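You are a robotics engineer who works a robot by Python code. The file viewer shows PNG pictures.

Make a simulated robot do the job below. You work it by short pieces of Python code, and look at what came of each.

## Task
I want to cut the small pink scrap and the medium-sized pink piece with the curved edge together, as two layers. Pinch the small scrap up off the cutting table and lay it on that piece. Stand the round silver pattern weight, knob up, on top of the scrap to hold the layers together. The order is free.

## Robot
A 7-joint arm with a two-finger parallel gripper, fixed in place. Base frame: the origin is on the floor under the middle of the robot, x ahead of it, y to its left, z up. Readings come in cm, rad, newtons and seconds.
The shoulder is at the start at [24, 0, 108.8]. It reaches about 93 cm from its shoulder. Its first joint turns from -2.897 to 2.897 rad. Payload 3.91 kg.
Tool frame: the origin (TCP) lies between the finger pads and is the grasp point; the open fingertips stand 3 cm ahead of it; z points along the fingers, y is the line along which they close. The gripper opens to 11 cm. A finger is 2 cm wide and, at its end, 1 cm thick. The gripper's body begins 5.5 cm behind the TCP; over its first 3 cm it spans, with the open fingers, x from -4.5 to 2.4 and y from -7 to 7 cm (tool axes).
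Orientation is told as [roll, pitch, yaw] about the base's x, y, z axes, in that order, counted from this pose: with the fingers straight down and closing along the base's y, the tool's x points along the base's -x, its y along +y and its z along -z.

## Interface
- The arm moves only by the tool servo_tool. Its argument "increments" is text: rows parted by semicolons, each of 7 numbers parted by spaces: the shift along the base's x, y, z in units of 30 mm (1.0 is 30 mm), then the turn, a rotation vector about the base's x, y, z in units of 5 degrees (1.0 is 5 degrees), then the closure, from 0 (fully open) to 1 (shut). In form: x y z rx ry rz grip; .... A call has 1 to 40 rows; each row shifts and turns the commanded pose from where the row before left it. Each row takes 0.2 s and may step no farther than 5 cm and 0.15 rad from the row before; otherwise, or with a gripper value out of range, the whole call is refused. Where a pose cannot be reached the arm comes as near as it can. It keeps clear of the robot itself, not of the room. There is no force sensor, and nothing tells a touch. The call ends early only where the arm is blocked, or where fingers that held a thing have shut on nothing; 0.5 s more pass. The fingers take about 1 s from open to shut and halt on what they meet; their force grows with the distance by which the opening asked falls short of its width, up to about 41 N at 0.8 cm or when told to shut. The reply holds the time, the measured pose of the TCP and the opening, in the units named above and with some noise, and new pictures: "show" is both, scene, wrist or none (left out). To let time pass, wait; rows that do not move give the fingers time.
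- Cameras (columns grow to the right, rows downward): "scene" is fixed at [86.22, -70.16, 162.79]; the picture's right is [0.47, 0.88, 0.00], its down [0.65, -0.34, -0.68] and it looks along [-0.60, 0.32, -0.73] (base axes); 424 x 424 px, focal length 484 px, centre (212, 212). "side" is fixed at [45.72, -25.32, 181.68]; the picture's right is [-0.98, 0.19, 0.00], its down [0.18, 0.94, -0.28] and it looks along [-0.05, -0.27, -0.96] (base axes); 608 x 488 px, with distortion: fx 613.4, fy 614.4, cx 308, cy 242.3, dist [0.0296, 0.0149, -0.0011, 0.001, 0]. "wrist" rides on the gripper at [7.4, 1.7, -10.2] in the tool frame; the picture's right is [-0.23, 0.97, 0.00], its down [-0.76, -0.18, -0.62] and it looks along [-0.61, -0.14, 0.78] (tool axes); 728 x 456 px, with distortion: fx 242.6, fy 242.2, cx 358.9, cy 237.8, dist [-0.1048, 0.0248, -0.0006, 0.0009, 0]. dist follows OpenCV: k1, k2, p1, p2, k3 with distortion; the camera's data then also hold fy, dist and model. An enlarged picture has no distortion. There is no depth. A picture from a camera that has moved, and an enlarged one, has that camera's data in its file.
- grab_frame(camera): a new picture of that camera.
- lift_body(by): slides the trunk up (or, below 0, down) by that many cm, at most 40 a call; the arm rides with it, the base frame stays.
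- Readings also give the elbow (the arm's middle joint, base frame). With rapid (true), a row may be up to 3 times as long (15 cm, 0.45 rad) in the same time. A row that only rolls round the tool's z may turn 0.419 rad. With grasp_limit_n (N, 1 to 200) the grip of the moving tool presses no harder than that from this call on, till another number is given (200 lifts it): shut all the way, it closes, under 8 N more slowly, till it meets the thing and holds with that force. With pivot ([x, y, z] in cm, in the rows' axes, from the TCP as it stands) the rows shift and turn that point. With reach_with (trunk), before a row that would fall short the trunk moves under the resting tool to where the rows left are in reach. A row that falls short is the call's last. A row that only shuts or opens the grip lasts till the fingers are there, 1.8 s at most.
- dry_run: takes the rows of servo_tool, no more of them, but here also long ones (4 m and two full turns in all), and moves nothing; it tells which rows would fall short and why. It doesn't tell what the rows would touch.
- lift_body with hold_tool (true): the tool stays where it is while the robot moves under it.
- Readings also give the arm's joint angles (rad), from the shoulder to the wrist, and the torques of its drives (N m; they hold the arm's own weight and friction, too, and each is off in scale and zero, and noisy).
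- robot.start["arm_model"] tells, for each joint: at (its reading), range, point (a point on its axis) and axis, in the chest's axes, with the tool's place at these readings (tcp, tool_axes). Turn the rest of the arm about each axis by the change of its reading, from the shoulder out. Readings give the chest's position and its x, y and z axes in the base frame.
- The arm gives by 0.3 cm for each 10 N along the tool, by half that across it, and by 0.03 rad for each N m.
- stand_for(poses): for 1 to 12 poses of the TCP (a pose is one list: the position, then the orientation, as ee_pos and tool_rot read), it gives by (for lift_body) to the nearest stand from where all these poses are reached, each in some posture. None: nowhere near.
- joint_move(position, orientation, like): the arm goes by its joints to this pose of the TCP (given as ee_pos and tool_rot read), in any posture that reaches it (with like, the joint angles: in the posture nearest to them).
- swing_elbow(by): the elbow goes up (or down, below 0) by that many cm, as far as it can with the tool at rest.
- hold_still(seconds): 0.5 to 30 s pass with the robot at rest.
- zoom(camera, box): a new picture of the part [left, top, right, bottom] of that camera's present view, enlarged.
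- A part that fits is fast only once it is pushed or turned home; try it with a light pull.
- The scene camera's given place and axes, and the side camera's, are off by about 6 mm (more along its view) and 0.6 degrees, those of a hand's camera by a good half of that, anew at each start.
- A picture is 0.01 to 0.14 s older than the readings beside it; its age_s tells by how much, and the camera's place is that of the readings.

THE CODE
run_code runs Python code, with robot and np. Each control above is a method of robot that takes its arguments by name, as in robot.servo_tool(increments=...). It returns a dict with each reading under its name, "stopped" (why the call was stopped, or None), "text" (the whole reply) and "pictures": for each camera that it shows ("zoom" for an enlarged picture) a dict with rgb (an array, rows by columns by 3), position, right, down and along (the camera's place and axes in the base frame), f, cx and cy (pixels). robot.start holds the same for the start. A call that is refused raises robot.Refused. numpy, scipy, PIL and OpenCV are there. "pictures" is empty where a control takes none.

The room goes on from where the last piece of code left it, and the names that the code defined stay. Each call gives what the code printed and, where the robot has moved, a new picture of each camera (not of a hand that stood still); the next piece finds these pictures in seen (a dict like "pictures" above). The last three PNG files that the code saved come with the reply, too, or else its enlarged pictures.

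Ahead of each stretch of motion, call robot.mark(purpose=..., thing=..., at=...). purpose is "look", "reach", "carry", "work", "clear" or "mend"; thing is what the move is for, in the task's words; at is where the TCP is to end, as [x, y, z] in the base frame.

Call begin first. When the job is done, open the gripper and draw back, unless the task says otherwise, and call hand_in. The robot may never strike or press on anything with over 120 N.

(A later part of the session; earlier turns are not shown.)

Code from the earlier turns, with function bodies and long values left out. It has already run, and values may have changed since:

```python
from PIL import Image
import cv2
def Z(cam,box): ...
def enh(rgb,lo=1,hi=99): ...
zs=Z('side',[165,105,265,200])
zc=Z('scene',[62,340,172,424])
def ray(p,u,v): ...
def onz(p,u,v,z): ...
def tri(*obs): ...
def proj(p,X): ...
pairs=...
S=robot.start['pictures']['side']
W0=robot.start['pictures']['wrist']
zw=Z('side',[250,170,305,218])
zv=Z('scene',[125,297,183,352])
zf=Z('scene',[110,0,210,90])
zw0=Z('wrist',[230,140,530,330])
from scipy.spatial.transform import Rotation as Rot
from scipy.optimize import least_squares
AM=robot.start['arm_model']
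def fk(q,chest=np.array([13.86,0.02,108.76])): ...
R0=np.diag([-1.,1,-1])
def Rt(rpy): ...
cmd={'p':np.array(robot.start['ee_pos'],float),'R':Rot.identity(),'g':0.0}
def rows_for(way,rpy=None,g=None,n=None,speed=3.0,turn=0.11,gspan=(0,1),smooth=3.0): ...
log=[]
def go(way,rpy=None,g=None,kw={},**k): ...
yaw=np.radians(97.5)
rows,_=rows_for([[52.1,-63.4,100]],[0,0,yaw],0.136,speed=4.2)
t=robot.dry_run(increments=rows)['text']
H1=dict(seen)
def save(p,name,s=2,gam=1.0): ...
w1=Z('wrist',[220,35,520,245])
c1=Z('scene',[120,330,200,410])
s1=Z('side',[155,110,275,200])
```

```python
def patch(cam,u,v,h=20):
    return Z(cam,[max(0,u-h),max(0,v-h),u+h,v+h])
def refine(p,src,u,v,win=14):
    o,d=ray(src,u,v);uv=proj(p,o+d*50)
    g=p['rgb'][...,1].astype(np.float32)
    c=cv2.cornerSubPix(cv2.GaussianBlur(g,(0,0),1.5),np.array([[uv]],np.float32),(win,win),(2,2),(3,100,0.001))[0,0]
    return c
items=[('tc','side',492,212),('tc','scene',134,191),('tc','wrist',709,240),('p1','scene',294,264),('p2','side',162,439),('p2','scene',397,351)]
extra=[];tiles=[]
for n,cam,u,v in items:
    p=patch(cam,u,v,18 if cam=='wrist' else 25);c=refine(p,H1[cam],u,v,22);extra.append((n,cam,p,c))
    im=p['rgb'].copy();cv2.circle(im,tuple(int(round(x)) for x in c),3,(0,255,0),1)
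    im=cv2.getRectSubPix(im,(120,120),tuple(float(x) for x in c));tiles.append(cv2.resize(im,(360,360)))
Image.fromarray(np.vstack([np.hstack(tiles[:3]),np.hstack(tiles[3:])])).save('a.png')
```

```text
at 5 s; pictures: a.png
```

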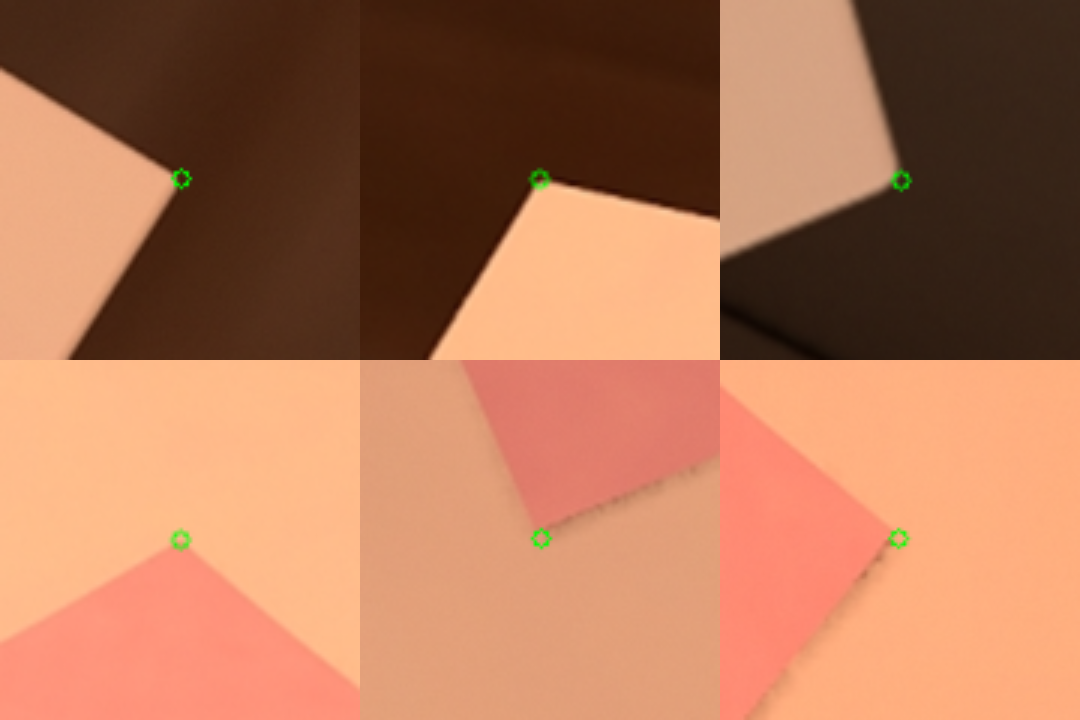

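```python
def camR(p): 
    M=np.array([p['right'],p['down'],p['along']]).T;U,_,V=np.linalg.svd(M);return U@V
T0=Rt(robot.start['tool_rot'])
Rtc=T0.T@camR(W0); ptc=T0.T@(W0['position']-np.array(robot.start['ee_pos']))
print(ptc)
def toolpose(p):
    R=camR(p)@Rtc.T;return p['position']-R@ptc,R
poses={0:(*toolpose(zw0),10.99),1:(*toolpose(w1),9.42)}
print(poses[0][0],poses[1][0])
OBS=[] # name,cam,pose,pic,u,v,sigma
def ob(n,cam,k,p,u,v,s=2,sg=1.0): OBS.append((n,cam,k,p,u/s,v/s,sg))
for n,(a,b) in pairs.items():
    ob(n,'side',0,zs,*a,sg=3 if 'fold' in n else 1);ob(n,'scene',0,zc,*b,sg=2 if 'fold' in n or n=='notchL' else 1)
ob('lc','side',0,zs,233,498)
for n,uv in dict(lc=(274,279),notchL=(402,241),notch=(810,125),rc=(945,87),foldR=(851,598),foldL=(561,666)).items(): ob(n,'wrist',1,w1,*uv,sg=2 if 'fold' in n else 1)
for n,cam,p,c in extra: ob(n,cam,1,p,*c,s=1,sg=3)
ob('tc','wrist',0,zw0,364,127);ob('p1','wrist',0,zw0,953,644);ob('p1','side',0,S,624,750,sg=.7)
ob('knob','side',0,zw,581,322,sg=2);ob('knob','scene',0,zv,388,266,sg=2)
for n,uv in {(1,-1):(243,366),(-1,-1):(295,464),(1,1):(1035,200),(-1,1):(1036,327)}.items(): ob(n,'wrist',0,zw0,*uv,sg=1.5)
for n,uv in {(-1,-1):(229,616),(1,1):(651,456),(-1,1):(686,492)}.items(): ob(n,'scene',0,zf,*uv,sg=1.5)
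for n,uv in {(1,-1):(390,775),(-1,-1):(435,863),(1,1):(987,652),(-1,1):(992,763)}.items(): ob(n,'wrist',1,w1,*uv,sg=1.2)
for n,uv in {(-1,-1):(361,766),(-1,1):(986,574)}.items(): ob(n,'side',1,s1,*uv,sg=1.5)
FLAT={'tc':(0,.02),'p1':(.05,.05),'p2':(.05,.05),'apex':(.07,.06),'notch':(.1,.07),'notchL':(.1,.07),'rc':(.1,.08),'lc':(.1,.08)}
def BA(verbose=True):
    names=sorted({o[0] for o in OBS if isinstance(o[0],str)});ks=sorted(poses)
    X0=[]
    for n in names:
        o=[o for o in OBS if o[0]==n][0];X0.append(onz(o[3],o[4],o[5],93 if 'knob' in n else 89))
    x0=np.r_[np.zeros(18),np.zeros(7*len(ks)),88.7,1.0,3.0,np.ravel(X0)]
    ci={'side':0,'scene':6,'wrist':12};b=18+7*len(ks)
    def tool(x,k):
        e=x[18+7*ks.index(k):][:7];p,R,w=poses[k];return p+e[:3],Rot.from_rotvec(e[3:6]).as_matrix()@R,w+e[6]
    def fix(x,cam,p,k=None):
        e=x[ci[cam]:][:6];q=dict(p)
        if cam=='wrist':
            tp,tR=toolpose(p) if k is None else tool(x,k)[:2]
            q['position']=tp+tR@(ptc+e[:3]);R=tR@Rot.from_rotvec(e[3:]).as_matrix()@Rtc
        else: q['position']=p['position']+e[:3];R=Rot.from_rotvec(e[3:]).as_matrix()@camR(p)
        q['right'],q['down'],q['along']=R.T;return q
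    def res(x):
        r=[];P=dict(zip(names,x[b+3:].reshape(-1,3)))
        for n,cam,k,p,u,v,sg in OBS:
            if isinstance(n,str):X=P[n]
            else:
                tp,tR,w=tool(x,k);X=tp+tR@[n[0]*x[b+1],n[1]*w/2,x[b+2]]
            r+=list((proj(fix(x,cam,p,k),X)-[u,v])/sg)
        for c,s in (('side',1),('scene',1),('wrist',.55)):
            e=x[ci[c]:][:6];r+=list(e[:3]/(.6*s))+list(e[3:]/(.009*s))
        for i in range(len(ks)):
            e=x[18+7*i:][:7];r+=list(e[:3]/.08)+list(e[3:6]/.003)+[e[6]/.06]
        r+=[(x[b+1]-1)/.1,(x[b+2]-3)/.04]
        for n,(h,s) in FLAT.items():
            if n in P:r.append((P[n][2]-x[b]-h)/s)
        return np.array(r)
    s=least_squares(res,x0);x=s.x;sd=np.sqrt(np.diag(np.linalg.pinv(s.jac.T@s.jac)))
    P=dict(zip(names,x[b+3:].reshape(-1,3)))
    if verbose:
        print('chi2',2*s.cost,'dof',len(s.fun)-len(x),'table',x[b],'+-',sd[b],'finger',x[b+1:b+3])
        for c in ci:print(c,x[ci[c]:][:3],np.degrees(x[ci[c]+3:][:3]))
        for k in ks:print('pose',k,tool(x,k)[0],tool(x,k)[2])
        for i,n in enumerate(names):print(n,P[n],sd[b+3+3*i:][:3])
        for i,o in enumerate(OBS):
            if abs(s.fun[2*i:2*i+2]).max()>1.8:print('res',o[:3],s.fun[2*i:2*i+2])
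    return P,x[b],(lambda cam,p,k=None:fix(x,cam,p,k))
P,ZT,FX=BA()
```

```text
[  7.51   1.6  -10.09]
[  6.97 -40.12 118.31] [ 51.76 -63.46  99.93]
chi2 26.190318477200073 dof 60 table 90.0015167301439 +- 0.11107854973551043 finger [0.95 3.  ]
side [-0.25 -0.18  0.09] [-0.05 -0.05  0.08]
scene [-0.35  0.06  0.02] [-0.18  0.74  0.42]
wrist [0.43 0.15 0.03] [0.18 0.18 0.02]
pose 0 [  7.   -40.14 118.28] 11.039932549004355
pose 1 [ 51.75 -63.44  99.95] 9.489368083415396
apex [ 49.16 -76.39  90.07] [0.09 0.1  0.12]
foldL [ 54.65 -62.4   90.43] [0.1  0.09 0.16]
foldR [ 48.21 -63.3   90.45] [0.09 0.09 0.17]
knob [ 43.95 -60.03  94.34] [0.08 0.08 0.13]
lc [ 58.47 -70.14  90.1 ] [0.09 0.09 0.12]
notch [ 48.9  -71.34  90.13] [0.08 0.08 0.12]
notchL [ 56.03 -70.46  90.09] [0.09 0.09 0.12]
p1 [ 43.74 -31.56  90.07] [0.1  0.11 0.12]
p2 [ 66.49 -26.76  90.05] [0.12 0.13 0.12]
rc [ 46.71 -71.59  90.07] [0.08 0.08 0.12]
tc [ 11.21 -51.05  90.  ] [0.11 0.09 0.11]
at 5 s; pictures: none, as the robot has not moved
```

```python
yaw=np.radians(98)
robot.mark(purpose='reach',thing='small pink scrap',at=[51.5,-63.3,93.05])
r=go([[51.65,-63.3,94.2]],[0,0,yaw],speed=1.8)
w2=Z('wrist',[200,0,560,270]); save(w2,'a.png',2,0.6)
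c2=Z('scene',[130,350,204,424]); save(c2,'b.png',2,0.7)
s2=Z('side',[165,125,285,215]); save(s2,'c.png',2,0.7)
print(toolpose(w2)[0])
```

```text
cmd [ 51.65 -63.3   94.2 ] stopped None
time_s: 6.8
ee_pos: [51.6, -63.45, 93.93]
tool_rot: [-0.002, 0.003, 1.708]
width: 9.39
joint angles: [0.773, 1.679, 1.62, 0.773, 1.459, 1.613, -0.112]
joint torques: [0.2, 24.09, -5.6, 0.2, -0.1, -0.01, 0.17]
elbow: [46.95, -27.4, 112.69]
joints allow a turn about the tool's z of: [2.967, -2.793]
trunk travel left (down, up): [-60.3, 7.9]
chest position: [13.86, 0.02, 108.78]
chest axes: [[1.0, 0.0, 0.0], [0.0, 1.0, 0.0], [0.0, 0.0, 1.0]]
[ 51.5  -63.22  94.21]
at 7 s; pictures: scene, wrist, side, a.png, b.png, c.png
```

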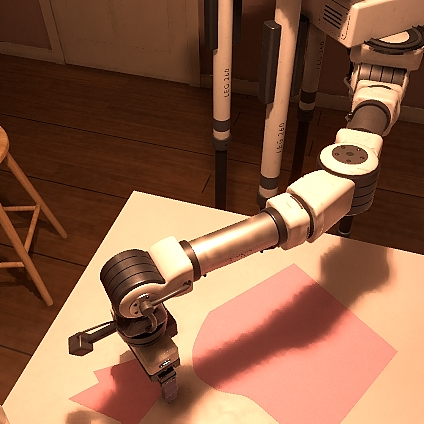

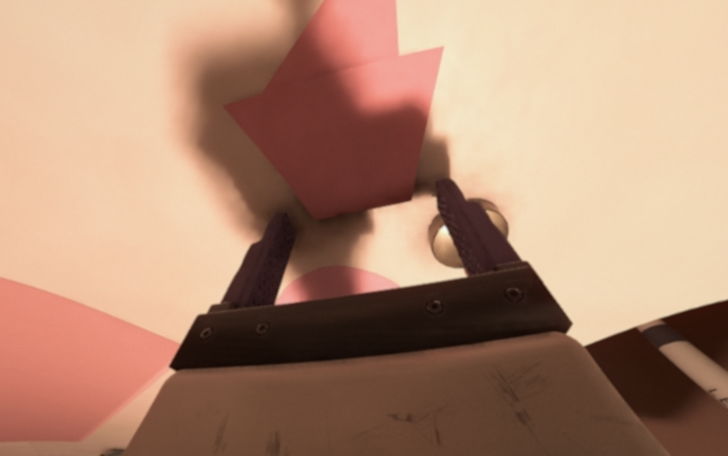

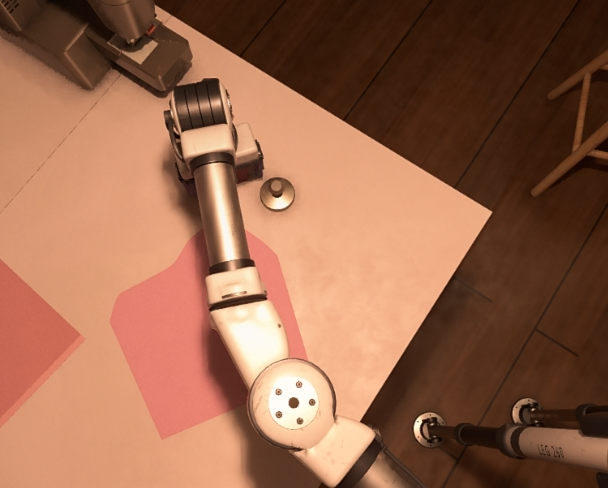

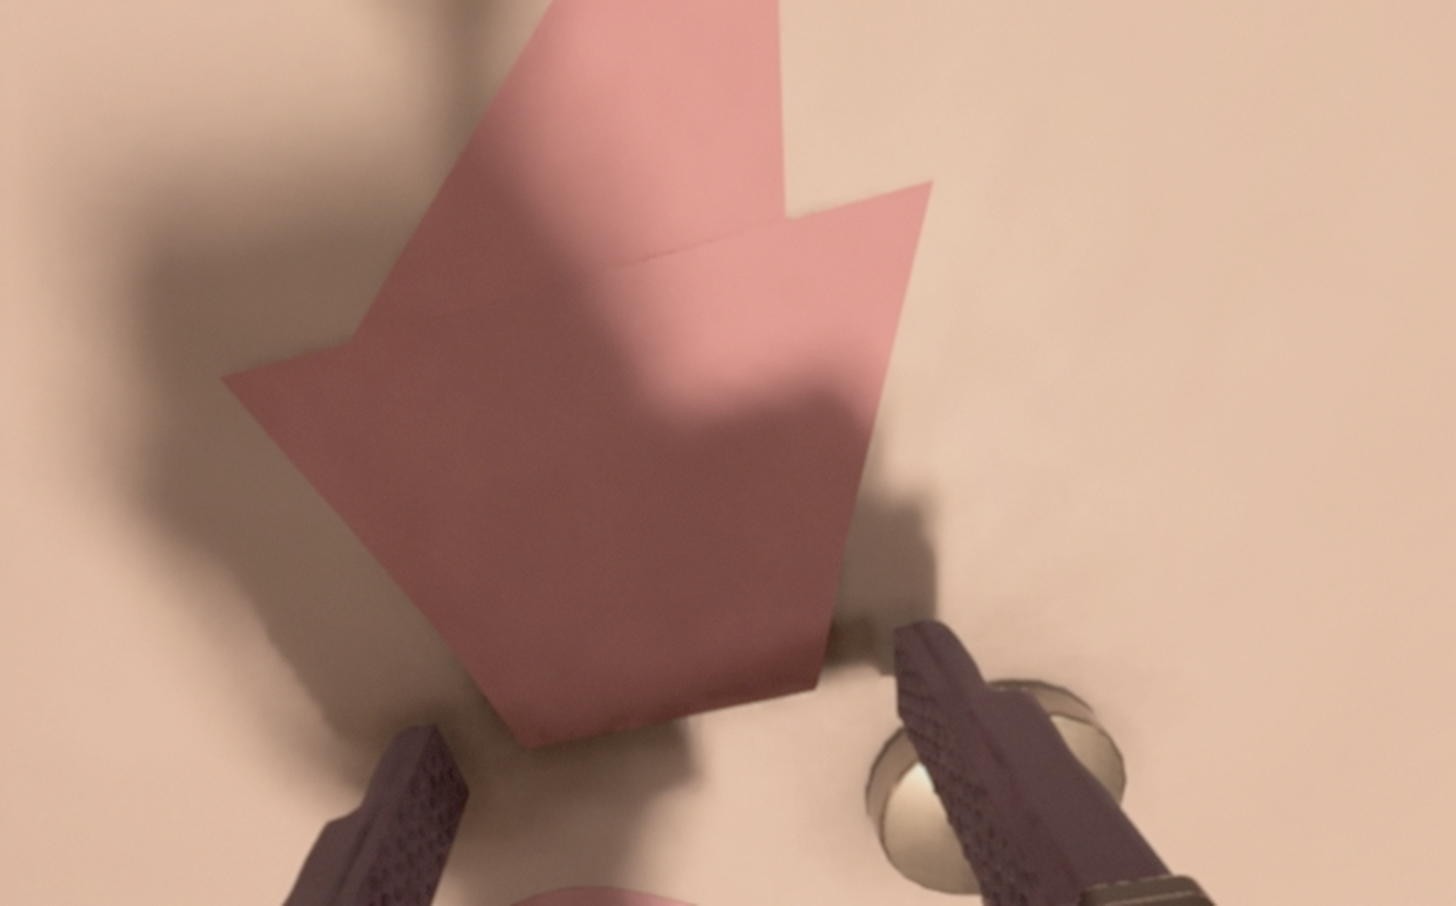

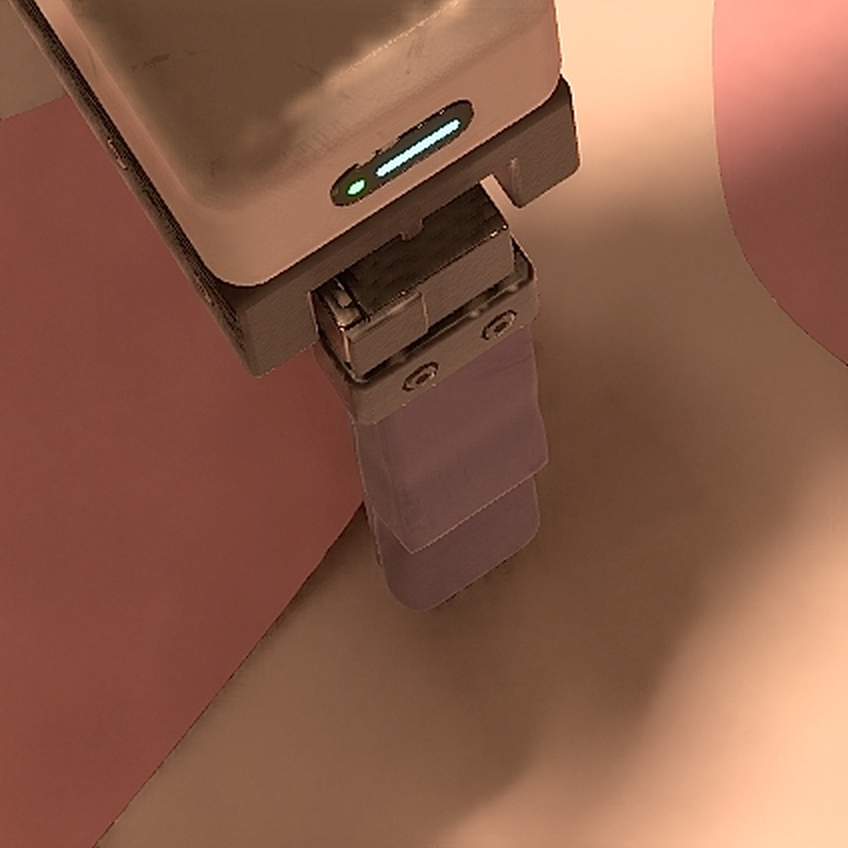

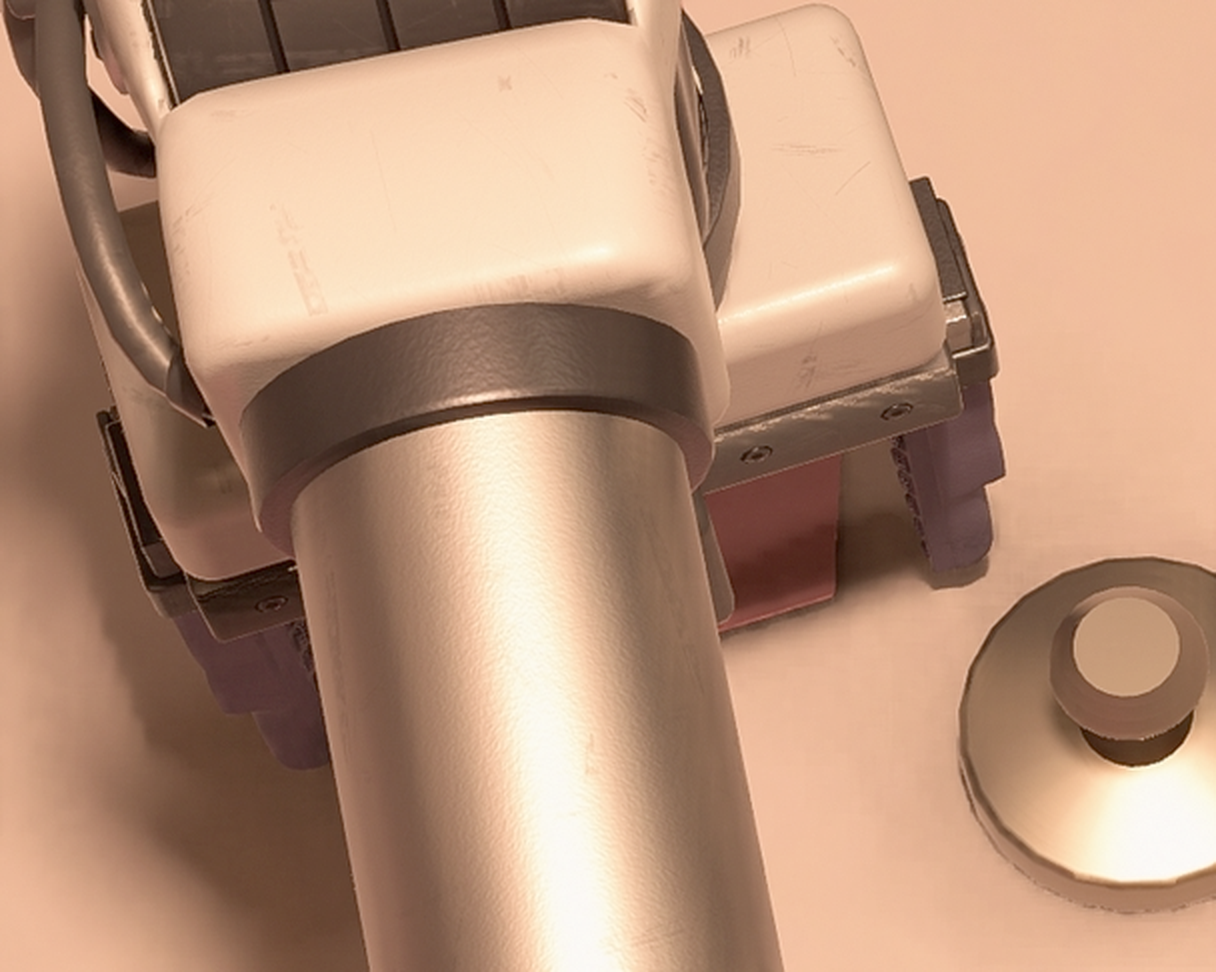

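```python
tp,tR=toolpose(w2)
poses[2]=((tp+np.array(r['ee_pos']))/2,tR,9.45)
poses[1]=((toolpose(w1)[0]+np.array(log[0][1]['ee_pos']))/2,poses[1][1],9.45)
for n,uv in dict(lc=(220,377),notchL=(355,334),notch=(786,218),rc=(934,180),foldR=(817,688),foldL=(528,749)).items(): ob(n,'wrist',2,w2,*uv,sg=2 if 'fold' in n else 1)
for n,uv in {(1,-1):(436,725),(-1,-1):(470,792),(1,1):(894,630),(-1,1):(897,714)}.items(): ob(n,'wrist',2,w2,*uv,sg=1.2)
ob((-1,1),'side',2,s2,933,571,sg=1.5)
P,ZT,FX=BA()
```

```text
chi2 33.912903298552095 dof 82 table 89.87275964781601 +- 0.08900405502790786 finger [0.95 3.  ]
side [-0.24 -0.16  0.18] [-0.02 -0.06  0.11]
scene [-0.18  0.04  0.05] [-0.17  0.76  0.45]
wrist [ 0.43  0.15 -0.01] [ 0.17  0.27 -0.01]
pose 0 [  7.   -40.14 118.26] 11.055658340797507
pose 1 [ 51.81 -63.44  99.86] 9.511375536958983
pose 2 [ 51.53 -63.36  94.15] 9.47431583541097
apex [ 49.22 -76.42  89.94] [0.07 0.08 0.1 ]
foldL [ 54.73 -62.4   90.36] [0.07 0.08 0.13]
foldR [ 48.25 -63.31  90.31] [0.07 0.07 0.14]
knob [ 44.   -60.03  94.23] [0.06 0.06 0.11]
lc [ 58.56 -70.15  89.99] [0.07 0.07 0.1 ]
notch [ 48.97 -71.37  89.99] [0.06 0.06 0.1 ]
notchL [ 56.1  -70.5   89.94] [0.07 0.07 0.09]
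p1 [ 43.77 -31.5   89.94] [0.09 0.1  0.1 ]
p2 [ 66.57 -26.69  89.92] [0.1  0.11 0.1 ]
rc [ 46.77 -71.62  89.94] [0.06 0.06 0.1 ]
tc [ 11.18 -51.05  89.87] [0.1  0.08 0.09]
at 7 s; pictures: none, as the robot has not moved
```

```python
robot.mark(purpose='reach',thing='small pink scrap',at=[51.55,-63.35,92.95])
rows,new=rows_for([[51.67,-63.3,92.98]],n=4)
g=1-6.3/11
rows+='; '+'; '.join(f'0 0 0 0 0 0 {v:.4f}' for v in (g,g))
r=robot.servo_tool(increments=rows,grasp_limit_n=7);cmd.update(new);cmd['g']=g;print(r['stopped'],r['text'])
w3=Z('wrist',[200,0,560,270]); save(w3,'a.png',2,0.6)
c3=Z('scene',[130,350,204,424]); save(c3,'b.png',2,0.7)
s3=Z('side',[165,125,285,215]); save(s3,'c.png',2,0.7)
print(toolpose(w3)[0])
```

```text
None time_s: 11.2
ee_pos: [51.62, -63.29, 93.01]
tool_rot: [0.0, 0.0, 1.708]
width: 6.35
joint angles: [0.764, 1.667, 1.625, 0.792, 1.464, 1.599, -0.12]
joint torques: [-0.18, 22.31, -5.33, 0.29, -0.11, 0.11, 0.1]
elbow: [47.4, -27.22, 111.89]
joints allow a turn about the tool's z of: [2.967, -2.793]
trunk travel left (down, up): [-60.3, 7.9]
chest position: [13.85, 0.03, 108.78]
chest axes: [[1.0, 0.0, 0.0002], [0.0, 1.0, -0.0002], [-0.0002, 0.0002, 1.0]]
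[ 51.48 -63.25  93.15]
at 11 s; pictures: scene, wrist, side, a.png, b.png, c.png
```

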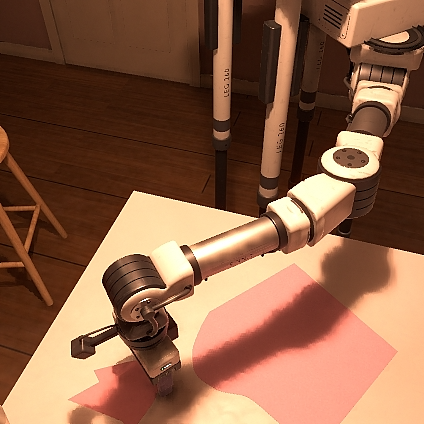

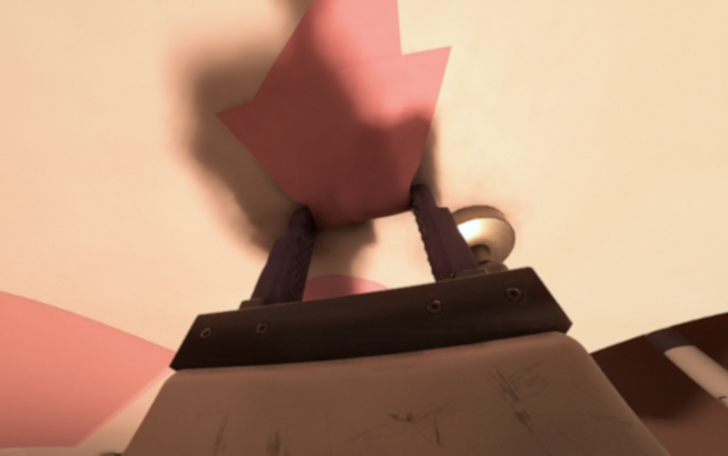

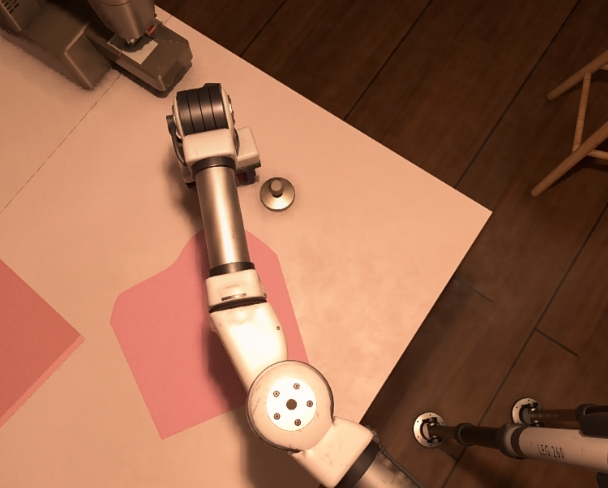

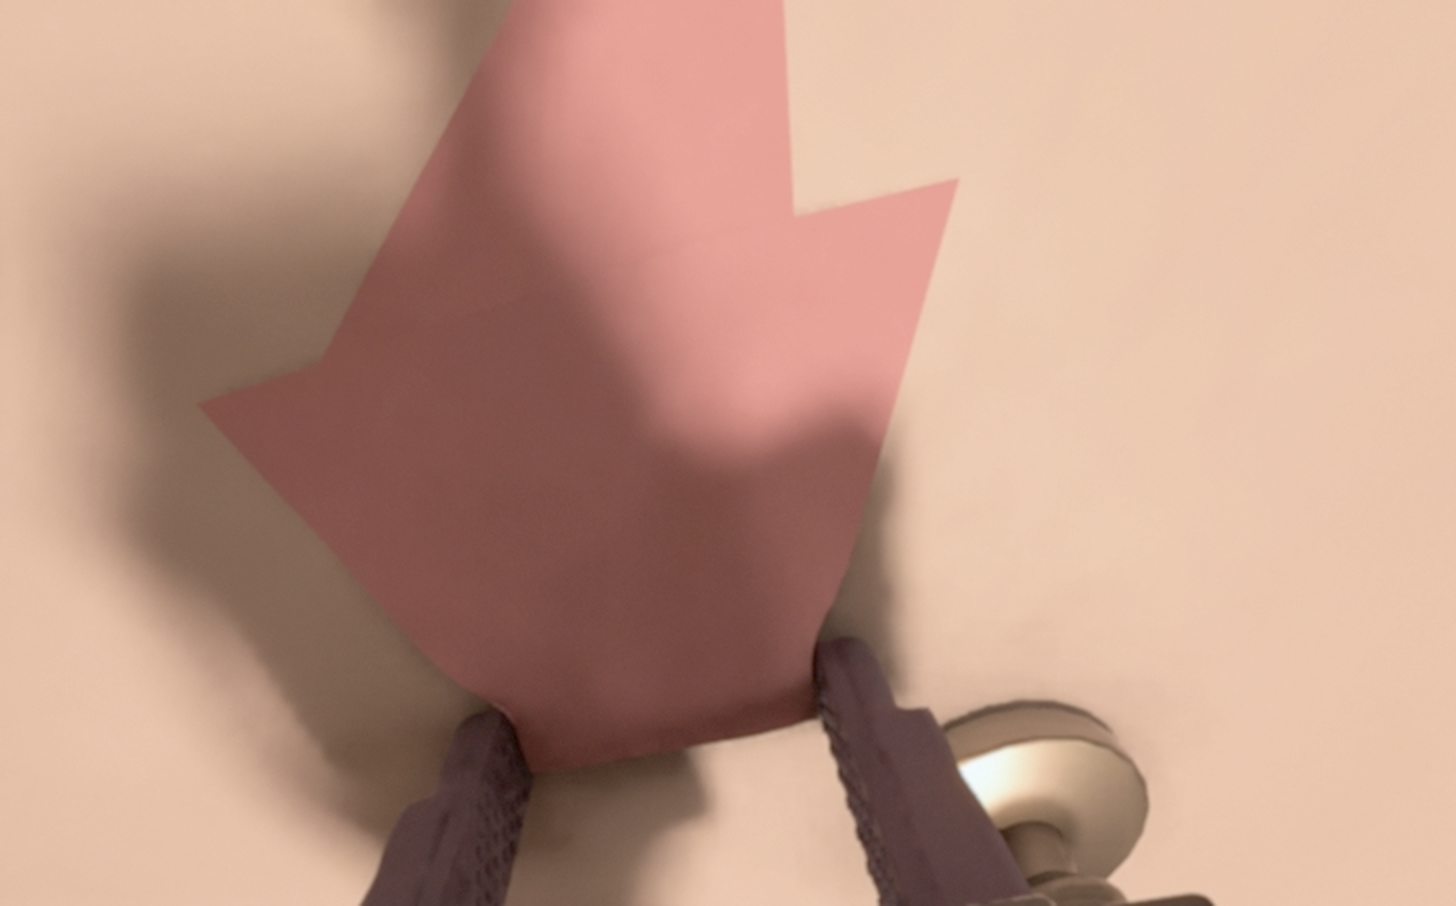

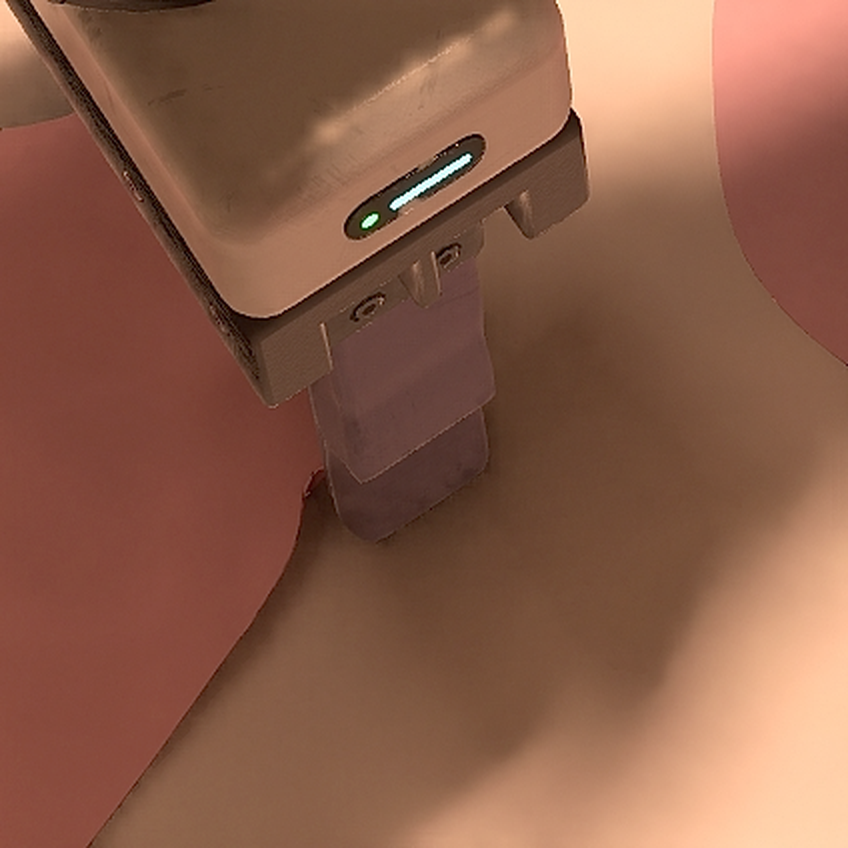

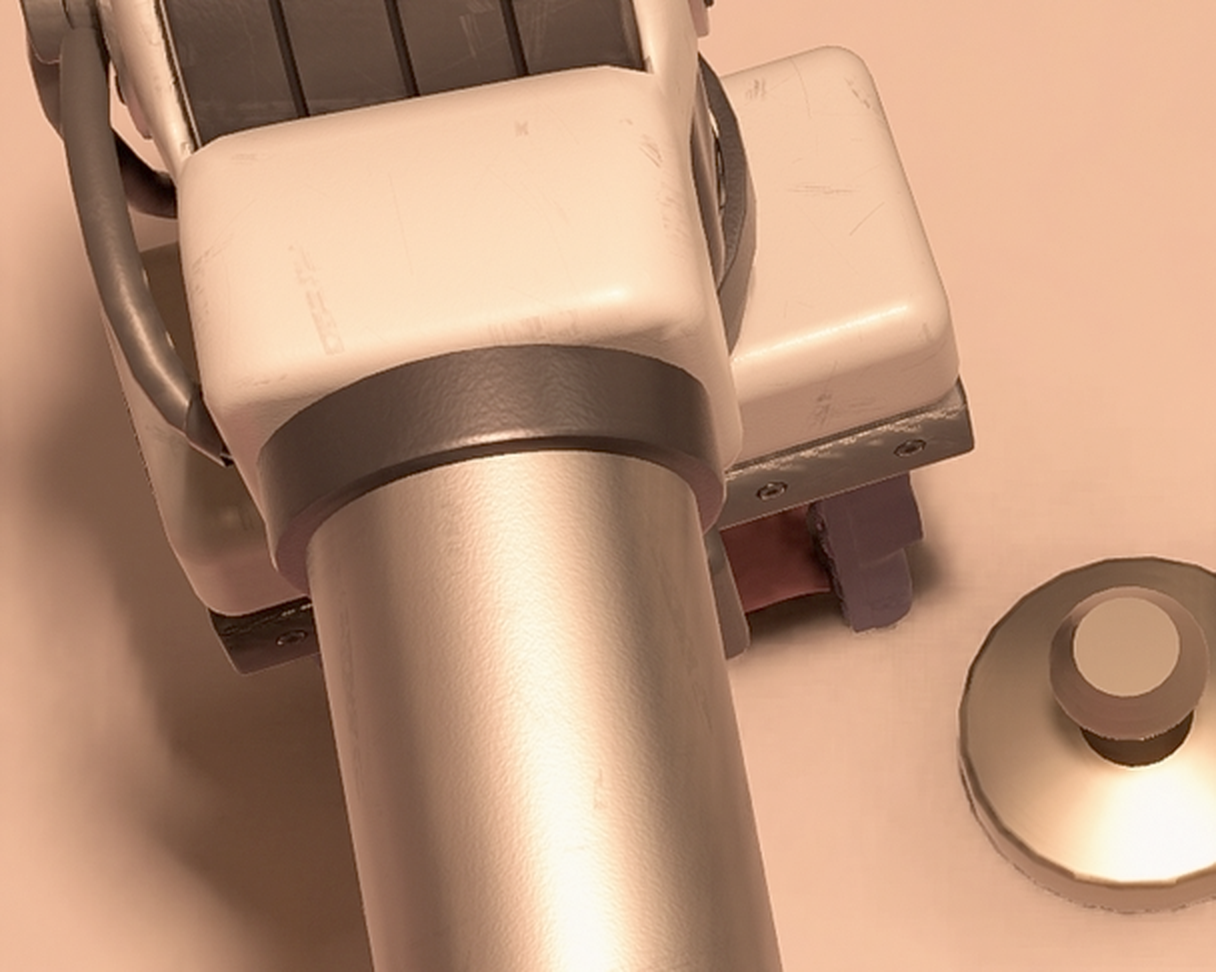

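```python
robot.mark(purpose='reach',thing='small pink scrap',at=[51.55,-63.3,93.0])
r=robot.servo_tool(increments='0 0 0 0 0 0 0.62; 0 0 0 0 0 0 0.81; 0 0 0 0 0 0 1',grasp_limit_n=20);cmd['g']=1.0;print(r['stopped'],r['text'])
w4=Z('wrist',[200,0,560,290]); save(w4,'a.png',2,0.6)
c4=Z('scene',[70,304,200,424]); save(c4,'b.png',2,0.7)
s4=Z('side',[165,105,295,215]); save(s4,'c.png',2,0.7)
```

```text
None time_s: 15.1
ee_pos: [51.63, -63.29, 93.01]
tool_rot: [-0.002, 0.001, 1.709]
width: 0.24
joint angles: [0.764, 1.667, 1.627, 0.792, 1.464, 1.599, -0.122]
joint torques: [-0.09, 22.41, -5.01, 0.13, -0.14, -0.01, 0.07]
elbow: [47.4, -27.22, 111.89]
joints allow a turn about the tool's z of: [2.967, -2.793]
trunk travel left (down, up): [-60.3, 7.9]
chest position: [13.85, 0.03, 108.78]
chest axes: [[1.0, 0.0, 0.0001], [0.0, 1.0, -0.0002], [-0.0001, 0.0002, 1.0]]
at 15 s; pictures: scene, wrist, side, a.png, b.png, c.png
```

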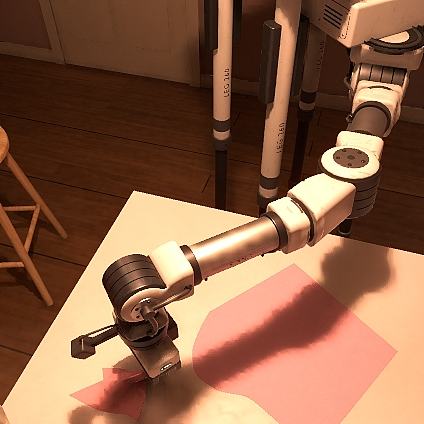

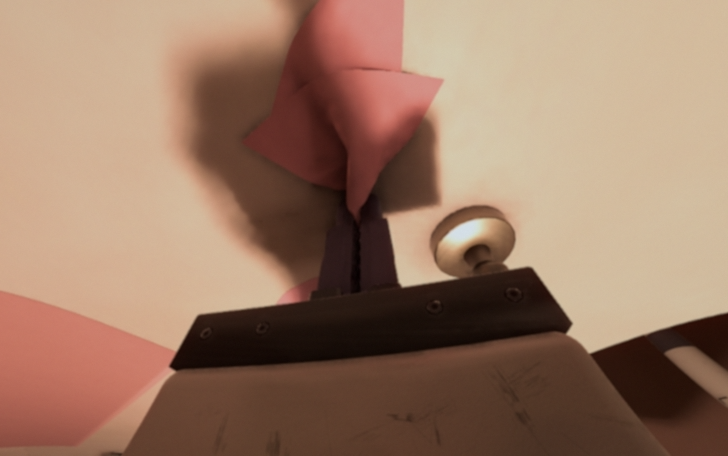

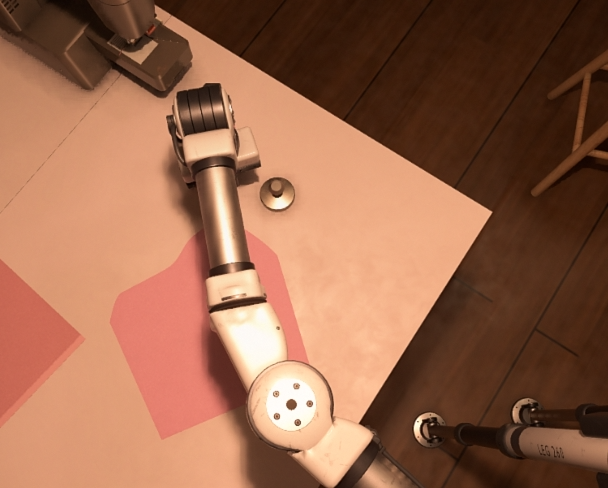

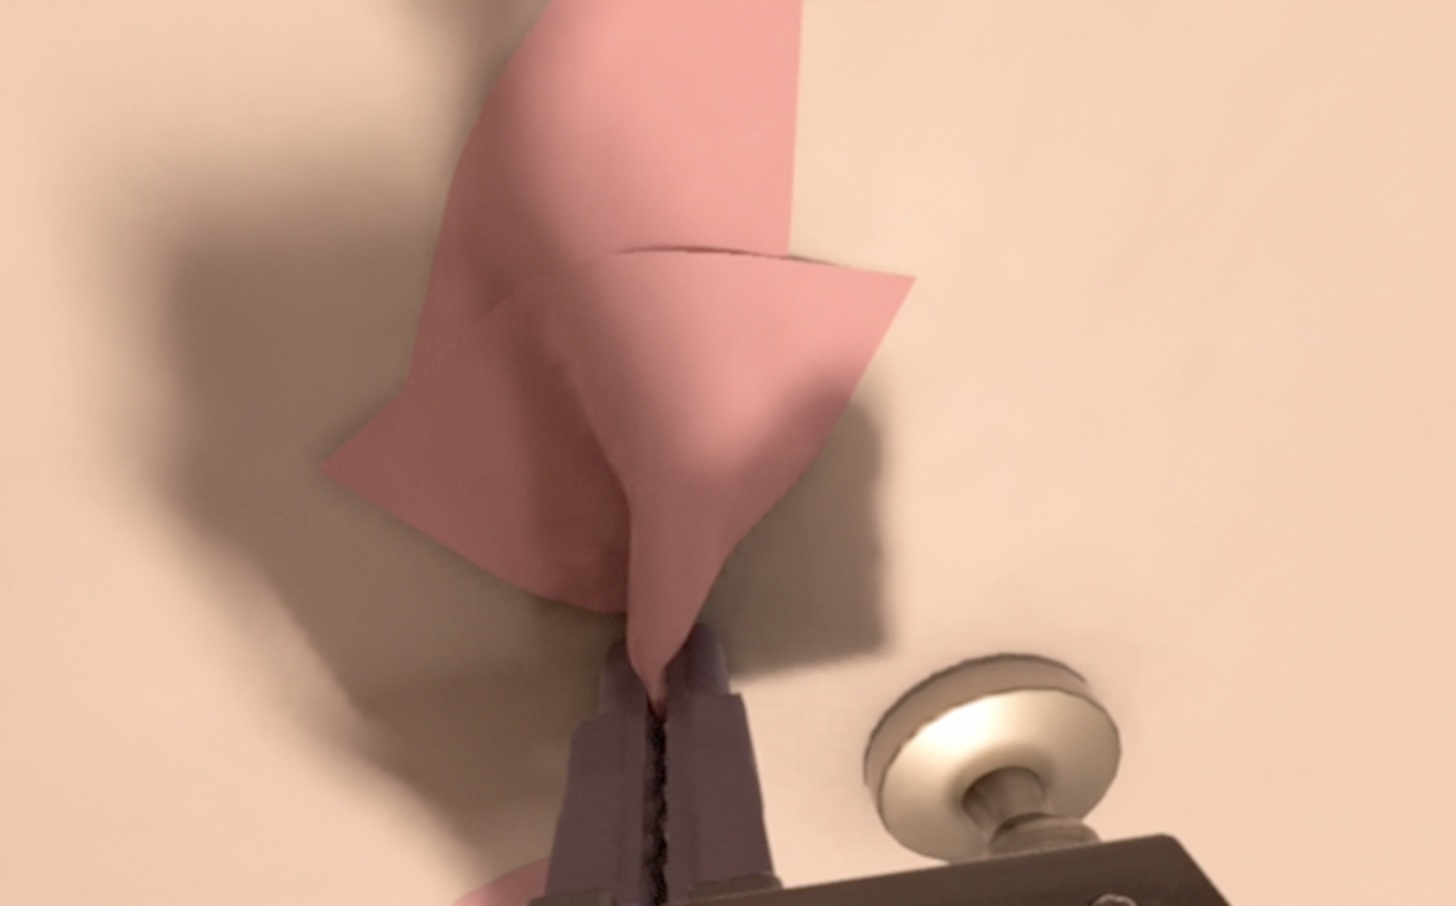

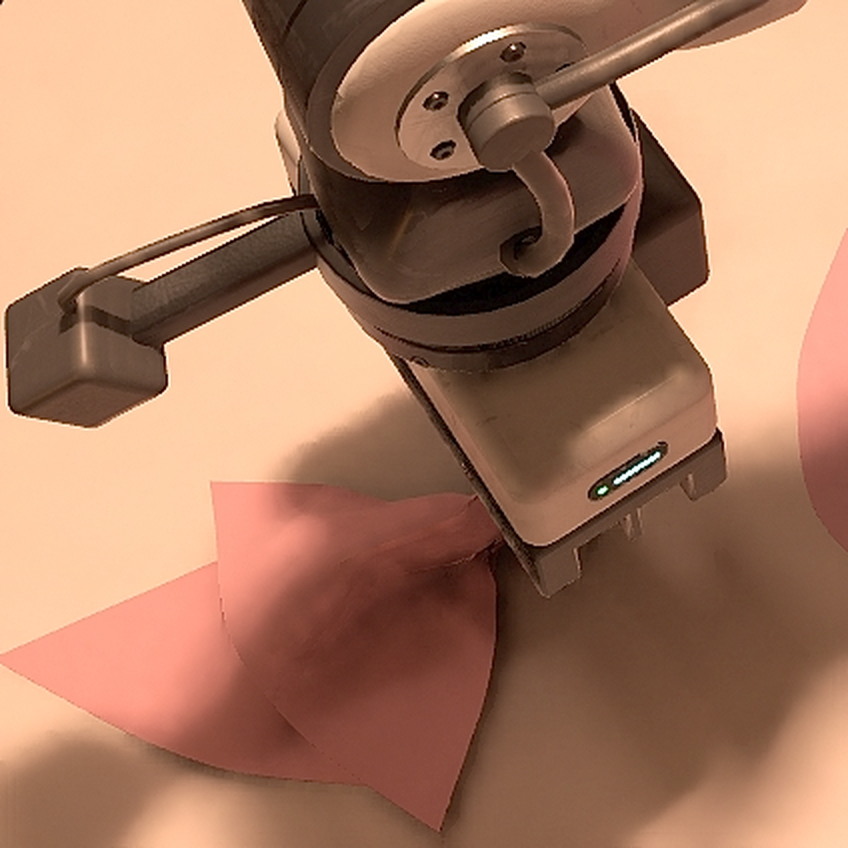

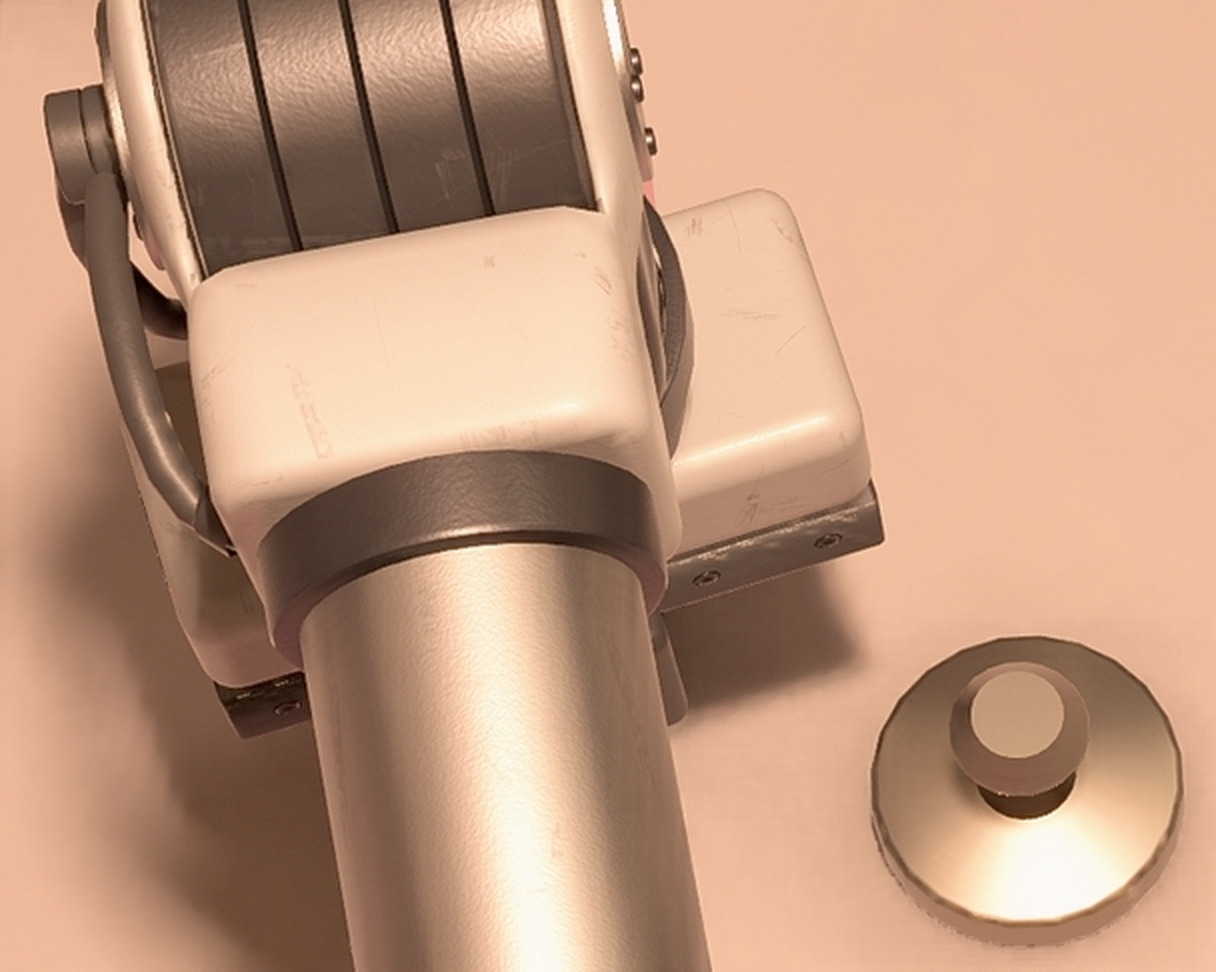

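```python
Sf=FX('side',S)
outl=np.array([onz(Sf,u/2,v/2,89.95)[:2] for u,v in [(624,750),(324,878),(220,644),(238,588),(350,528),(385,470),(437,446),(500,465),(554,511)]])
print(outl)
m=cv2.moments(outl.astype(np.float32));cen=np.array([m['m10'],m['m01']])/m['m00'];print('centre',cen)
sc=np.array([P[n][:2] for n in ('foldR','foldL','lc','notchL','apex','notch','rc')],np.float32)
m=cv2.moments(sc);scen=np.array([m['m10'],m['m01']])/m['m00'];print('scrap centre',scen,'-> tcp',cen+np.array([51.55,-63.3])-scen)
way=[[51.67,-63.0,99],[52.6,-54,106]]
t=robot.dry_run(increments=rows_for(way,speed=2.2,smooth=5)[0])['text'];print(t)
if 'every row' in t:
    robot.mark(purpose='carry',thing='small pink scrap',at=[52.6,-54,106])
    r=go(way,speed=2.2,smooth=5)
    w5=Z('wrist',[180,0,560,290]); save(w5,'a.png',2,0.7)
    c5=Z('scene',[90,270,240,420]); save(c5,'b.png',2,0.7)
```

```text
[[ 43.84 -31.57]
 [ 66.48 -26.83]
 [ 72.15 -44.86]
 [ 70.4  -48.86]
 [ 61.47 -51.95]
 [ 58.19 -56.08]
 [ 53.91 -57.27]
 [ 49.29 -54.81]
 [ 45.77 -50.36]]
centre [ 57.34 -41.45]
scrap centre [ 52.01 -68.34] -> tcp [ 56.87 -36.41]
every row is in reach
cmd [ 52.6 -54.  106. ] stopped None
time_s: 17.8
ee_pos: [52.62, -53.98, 105.93]
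tool_rot: [0.0, 0.001, 1.709]
width: 0.24
joint angles: [0.464, 1.841, 1.468, 1.192, 1.353, 1.763, -0.258]
joint torques: [-0.37, 20.62, -7.73, -1.07, -0.14, 0.07, 0.08]
elbow: [53.11, -18.5, 118.74]
joints allow a turn about the tool's z of: [3.142, -2.793]
trunk travel left (down, up): [-60.3, 7.9]
chest position: [13.87, 0.02, 108.77]
chest axes: [[1.0, 0.0, -0.0001], [0.0, 1.0, 0.0], [0.0001, 0.0, 1.0]]
at 20 s; pictures: scene, wrist, side, a.png, b.png
```

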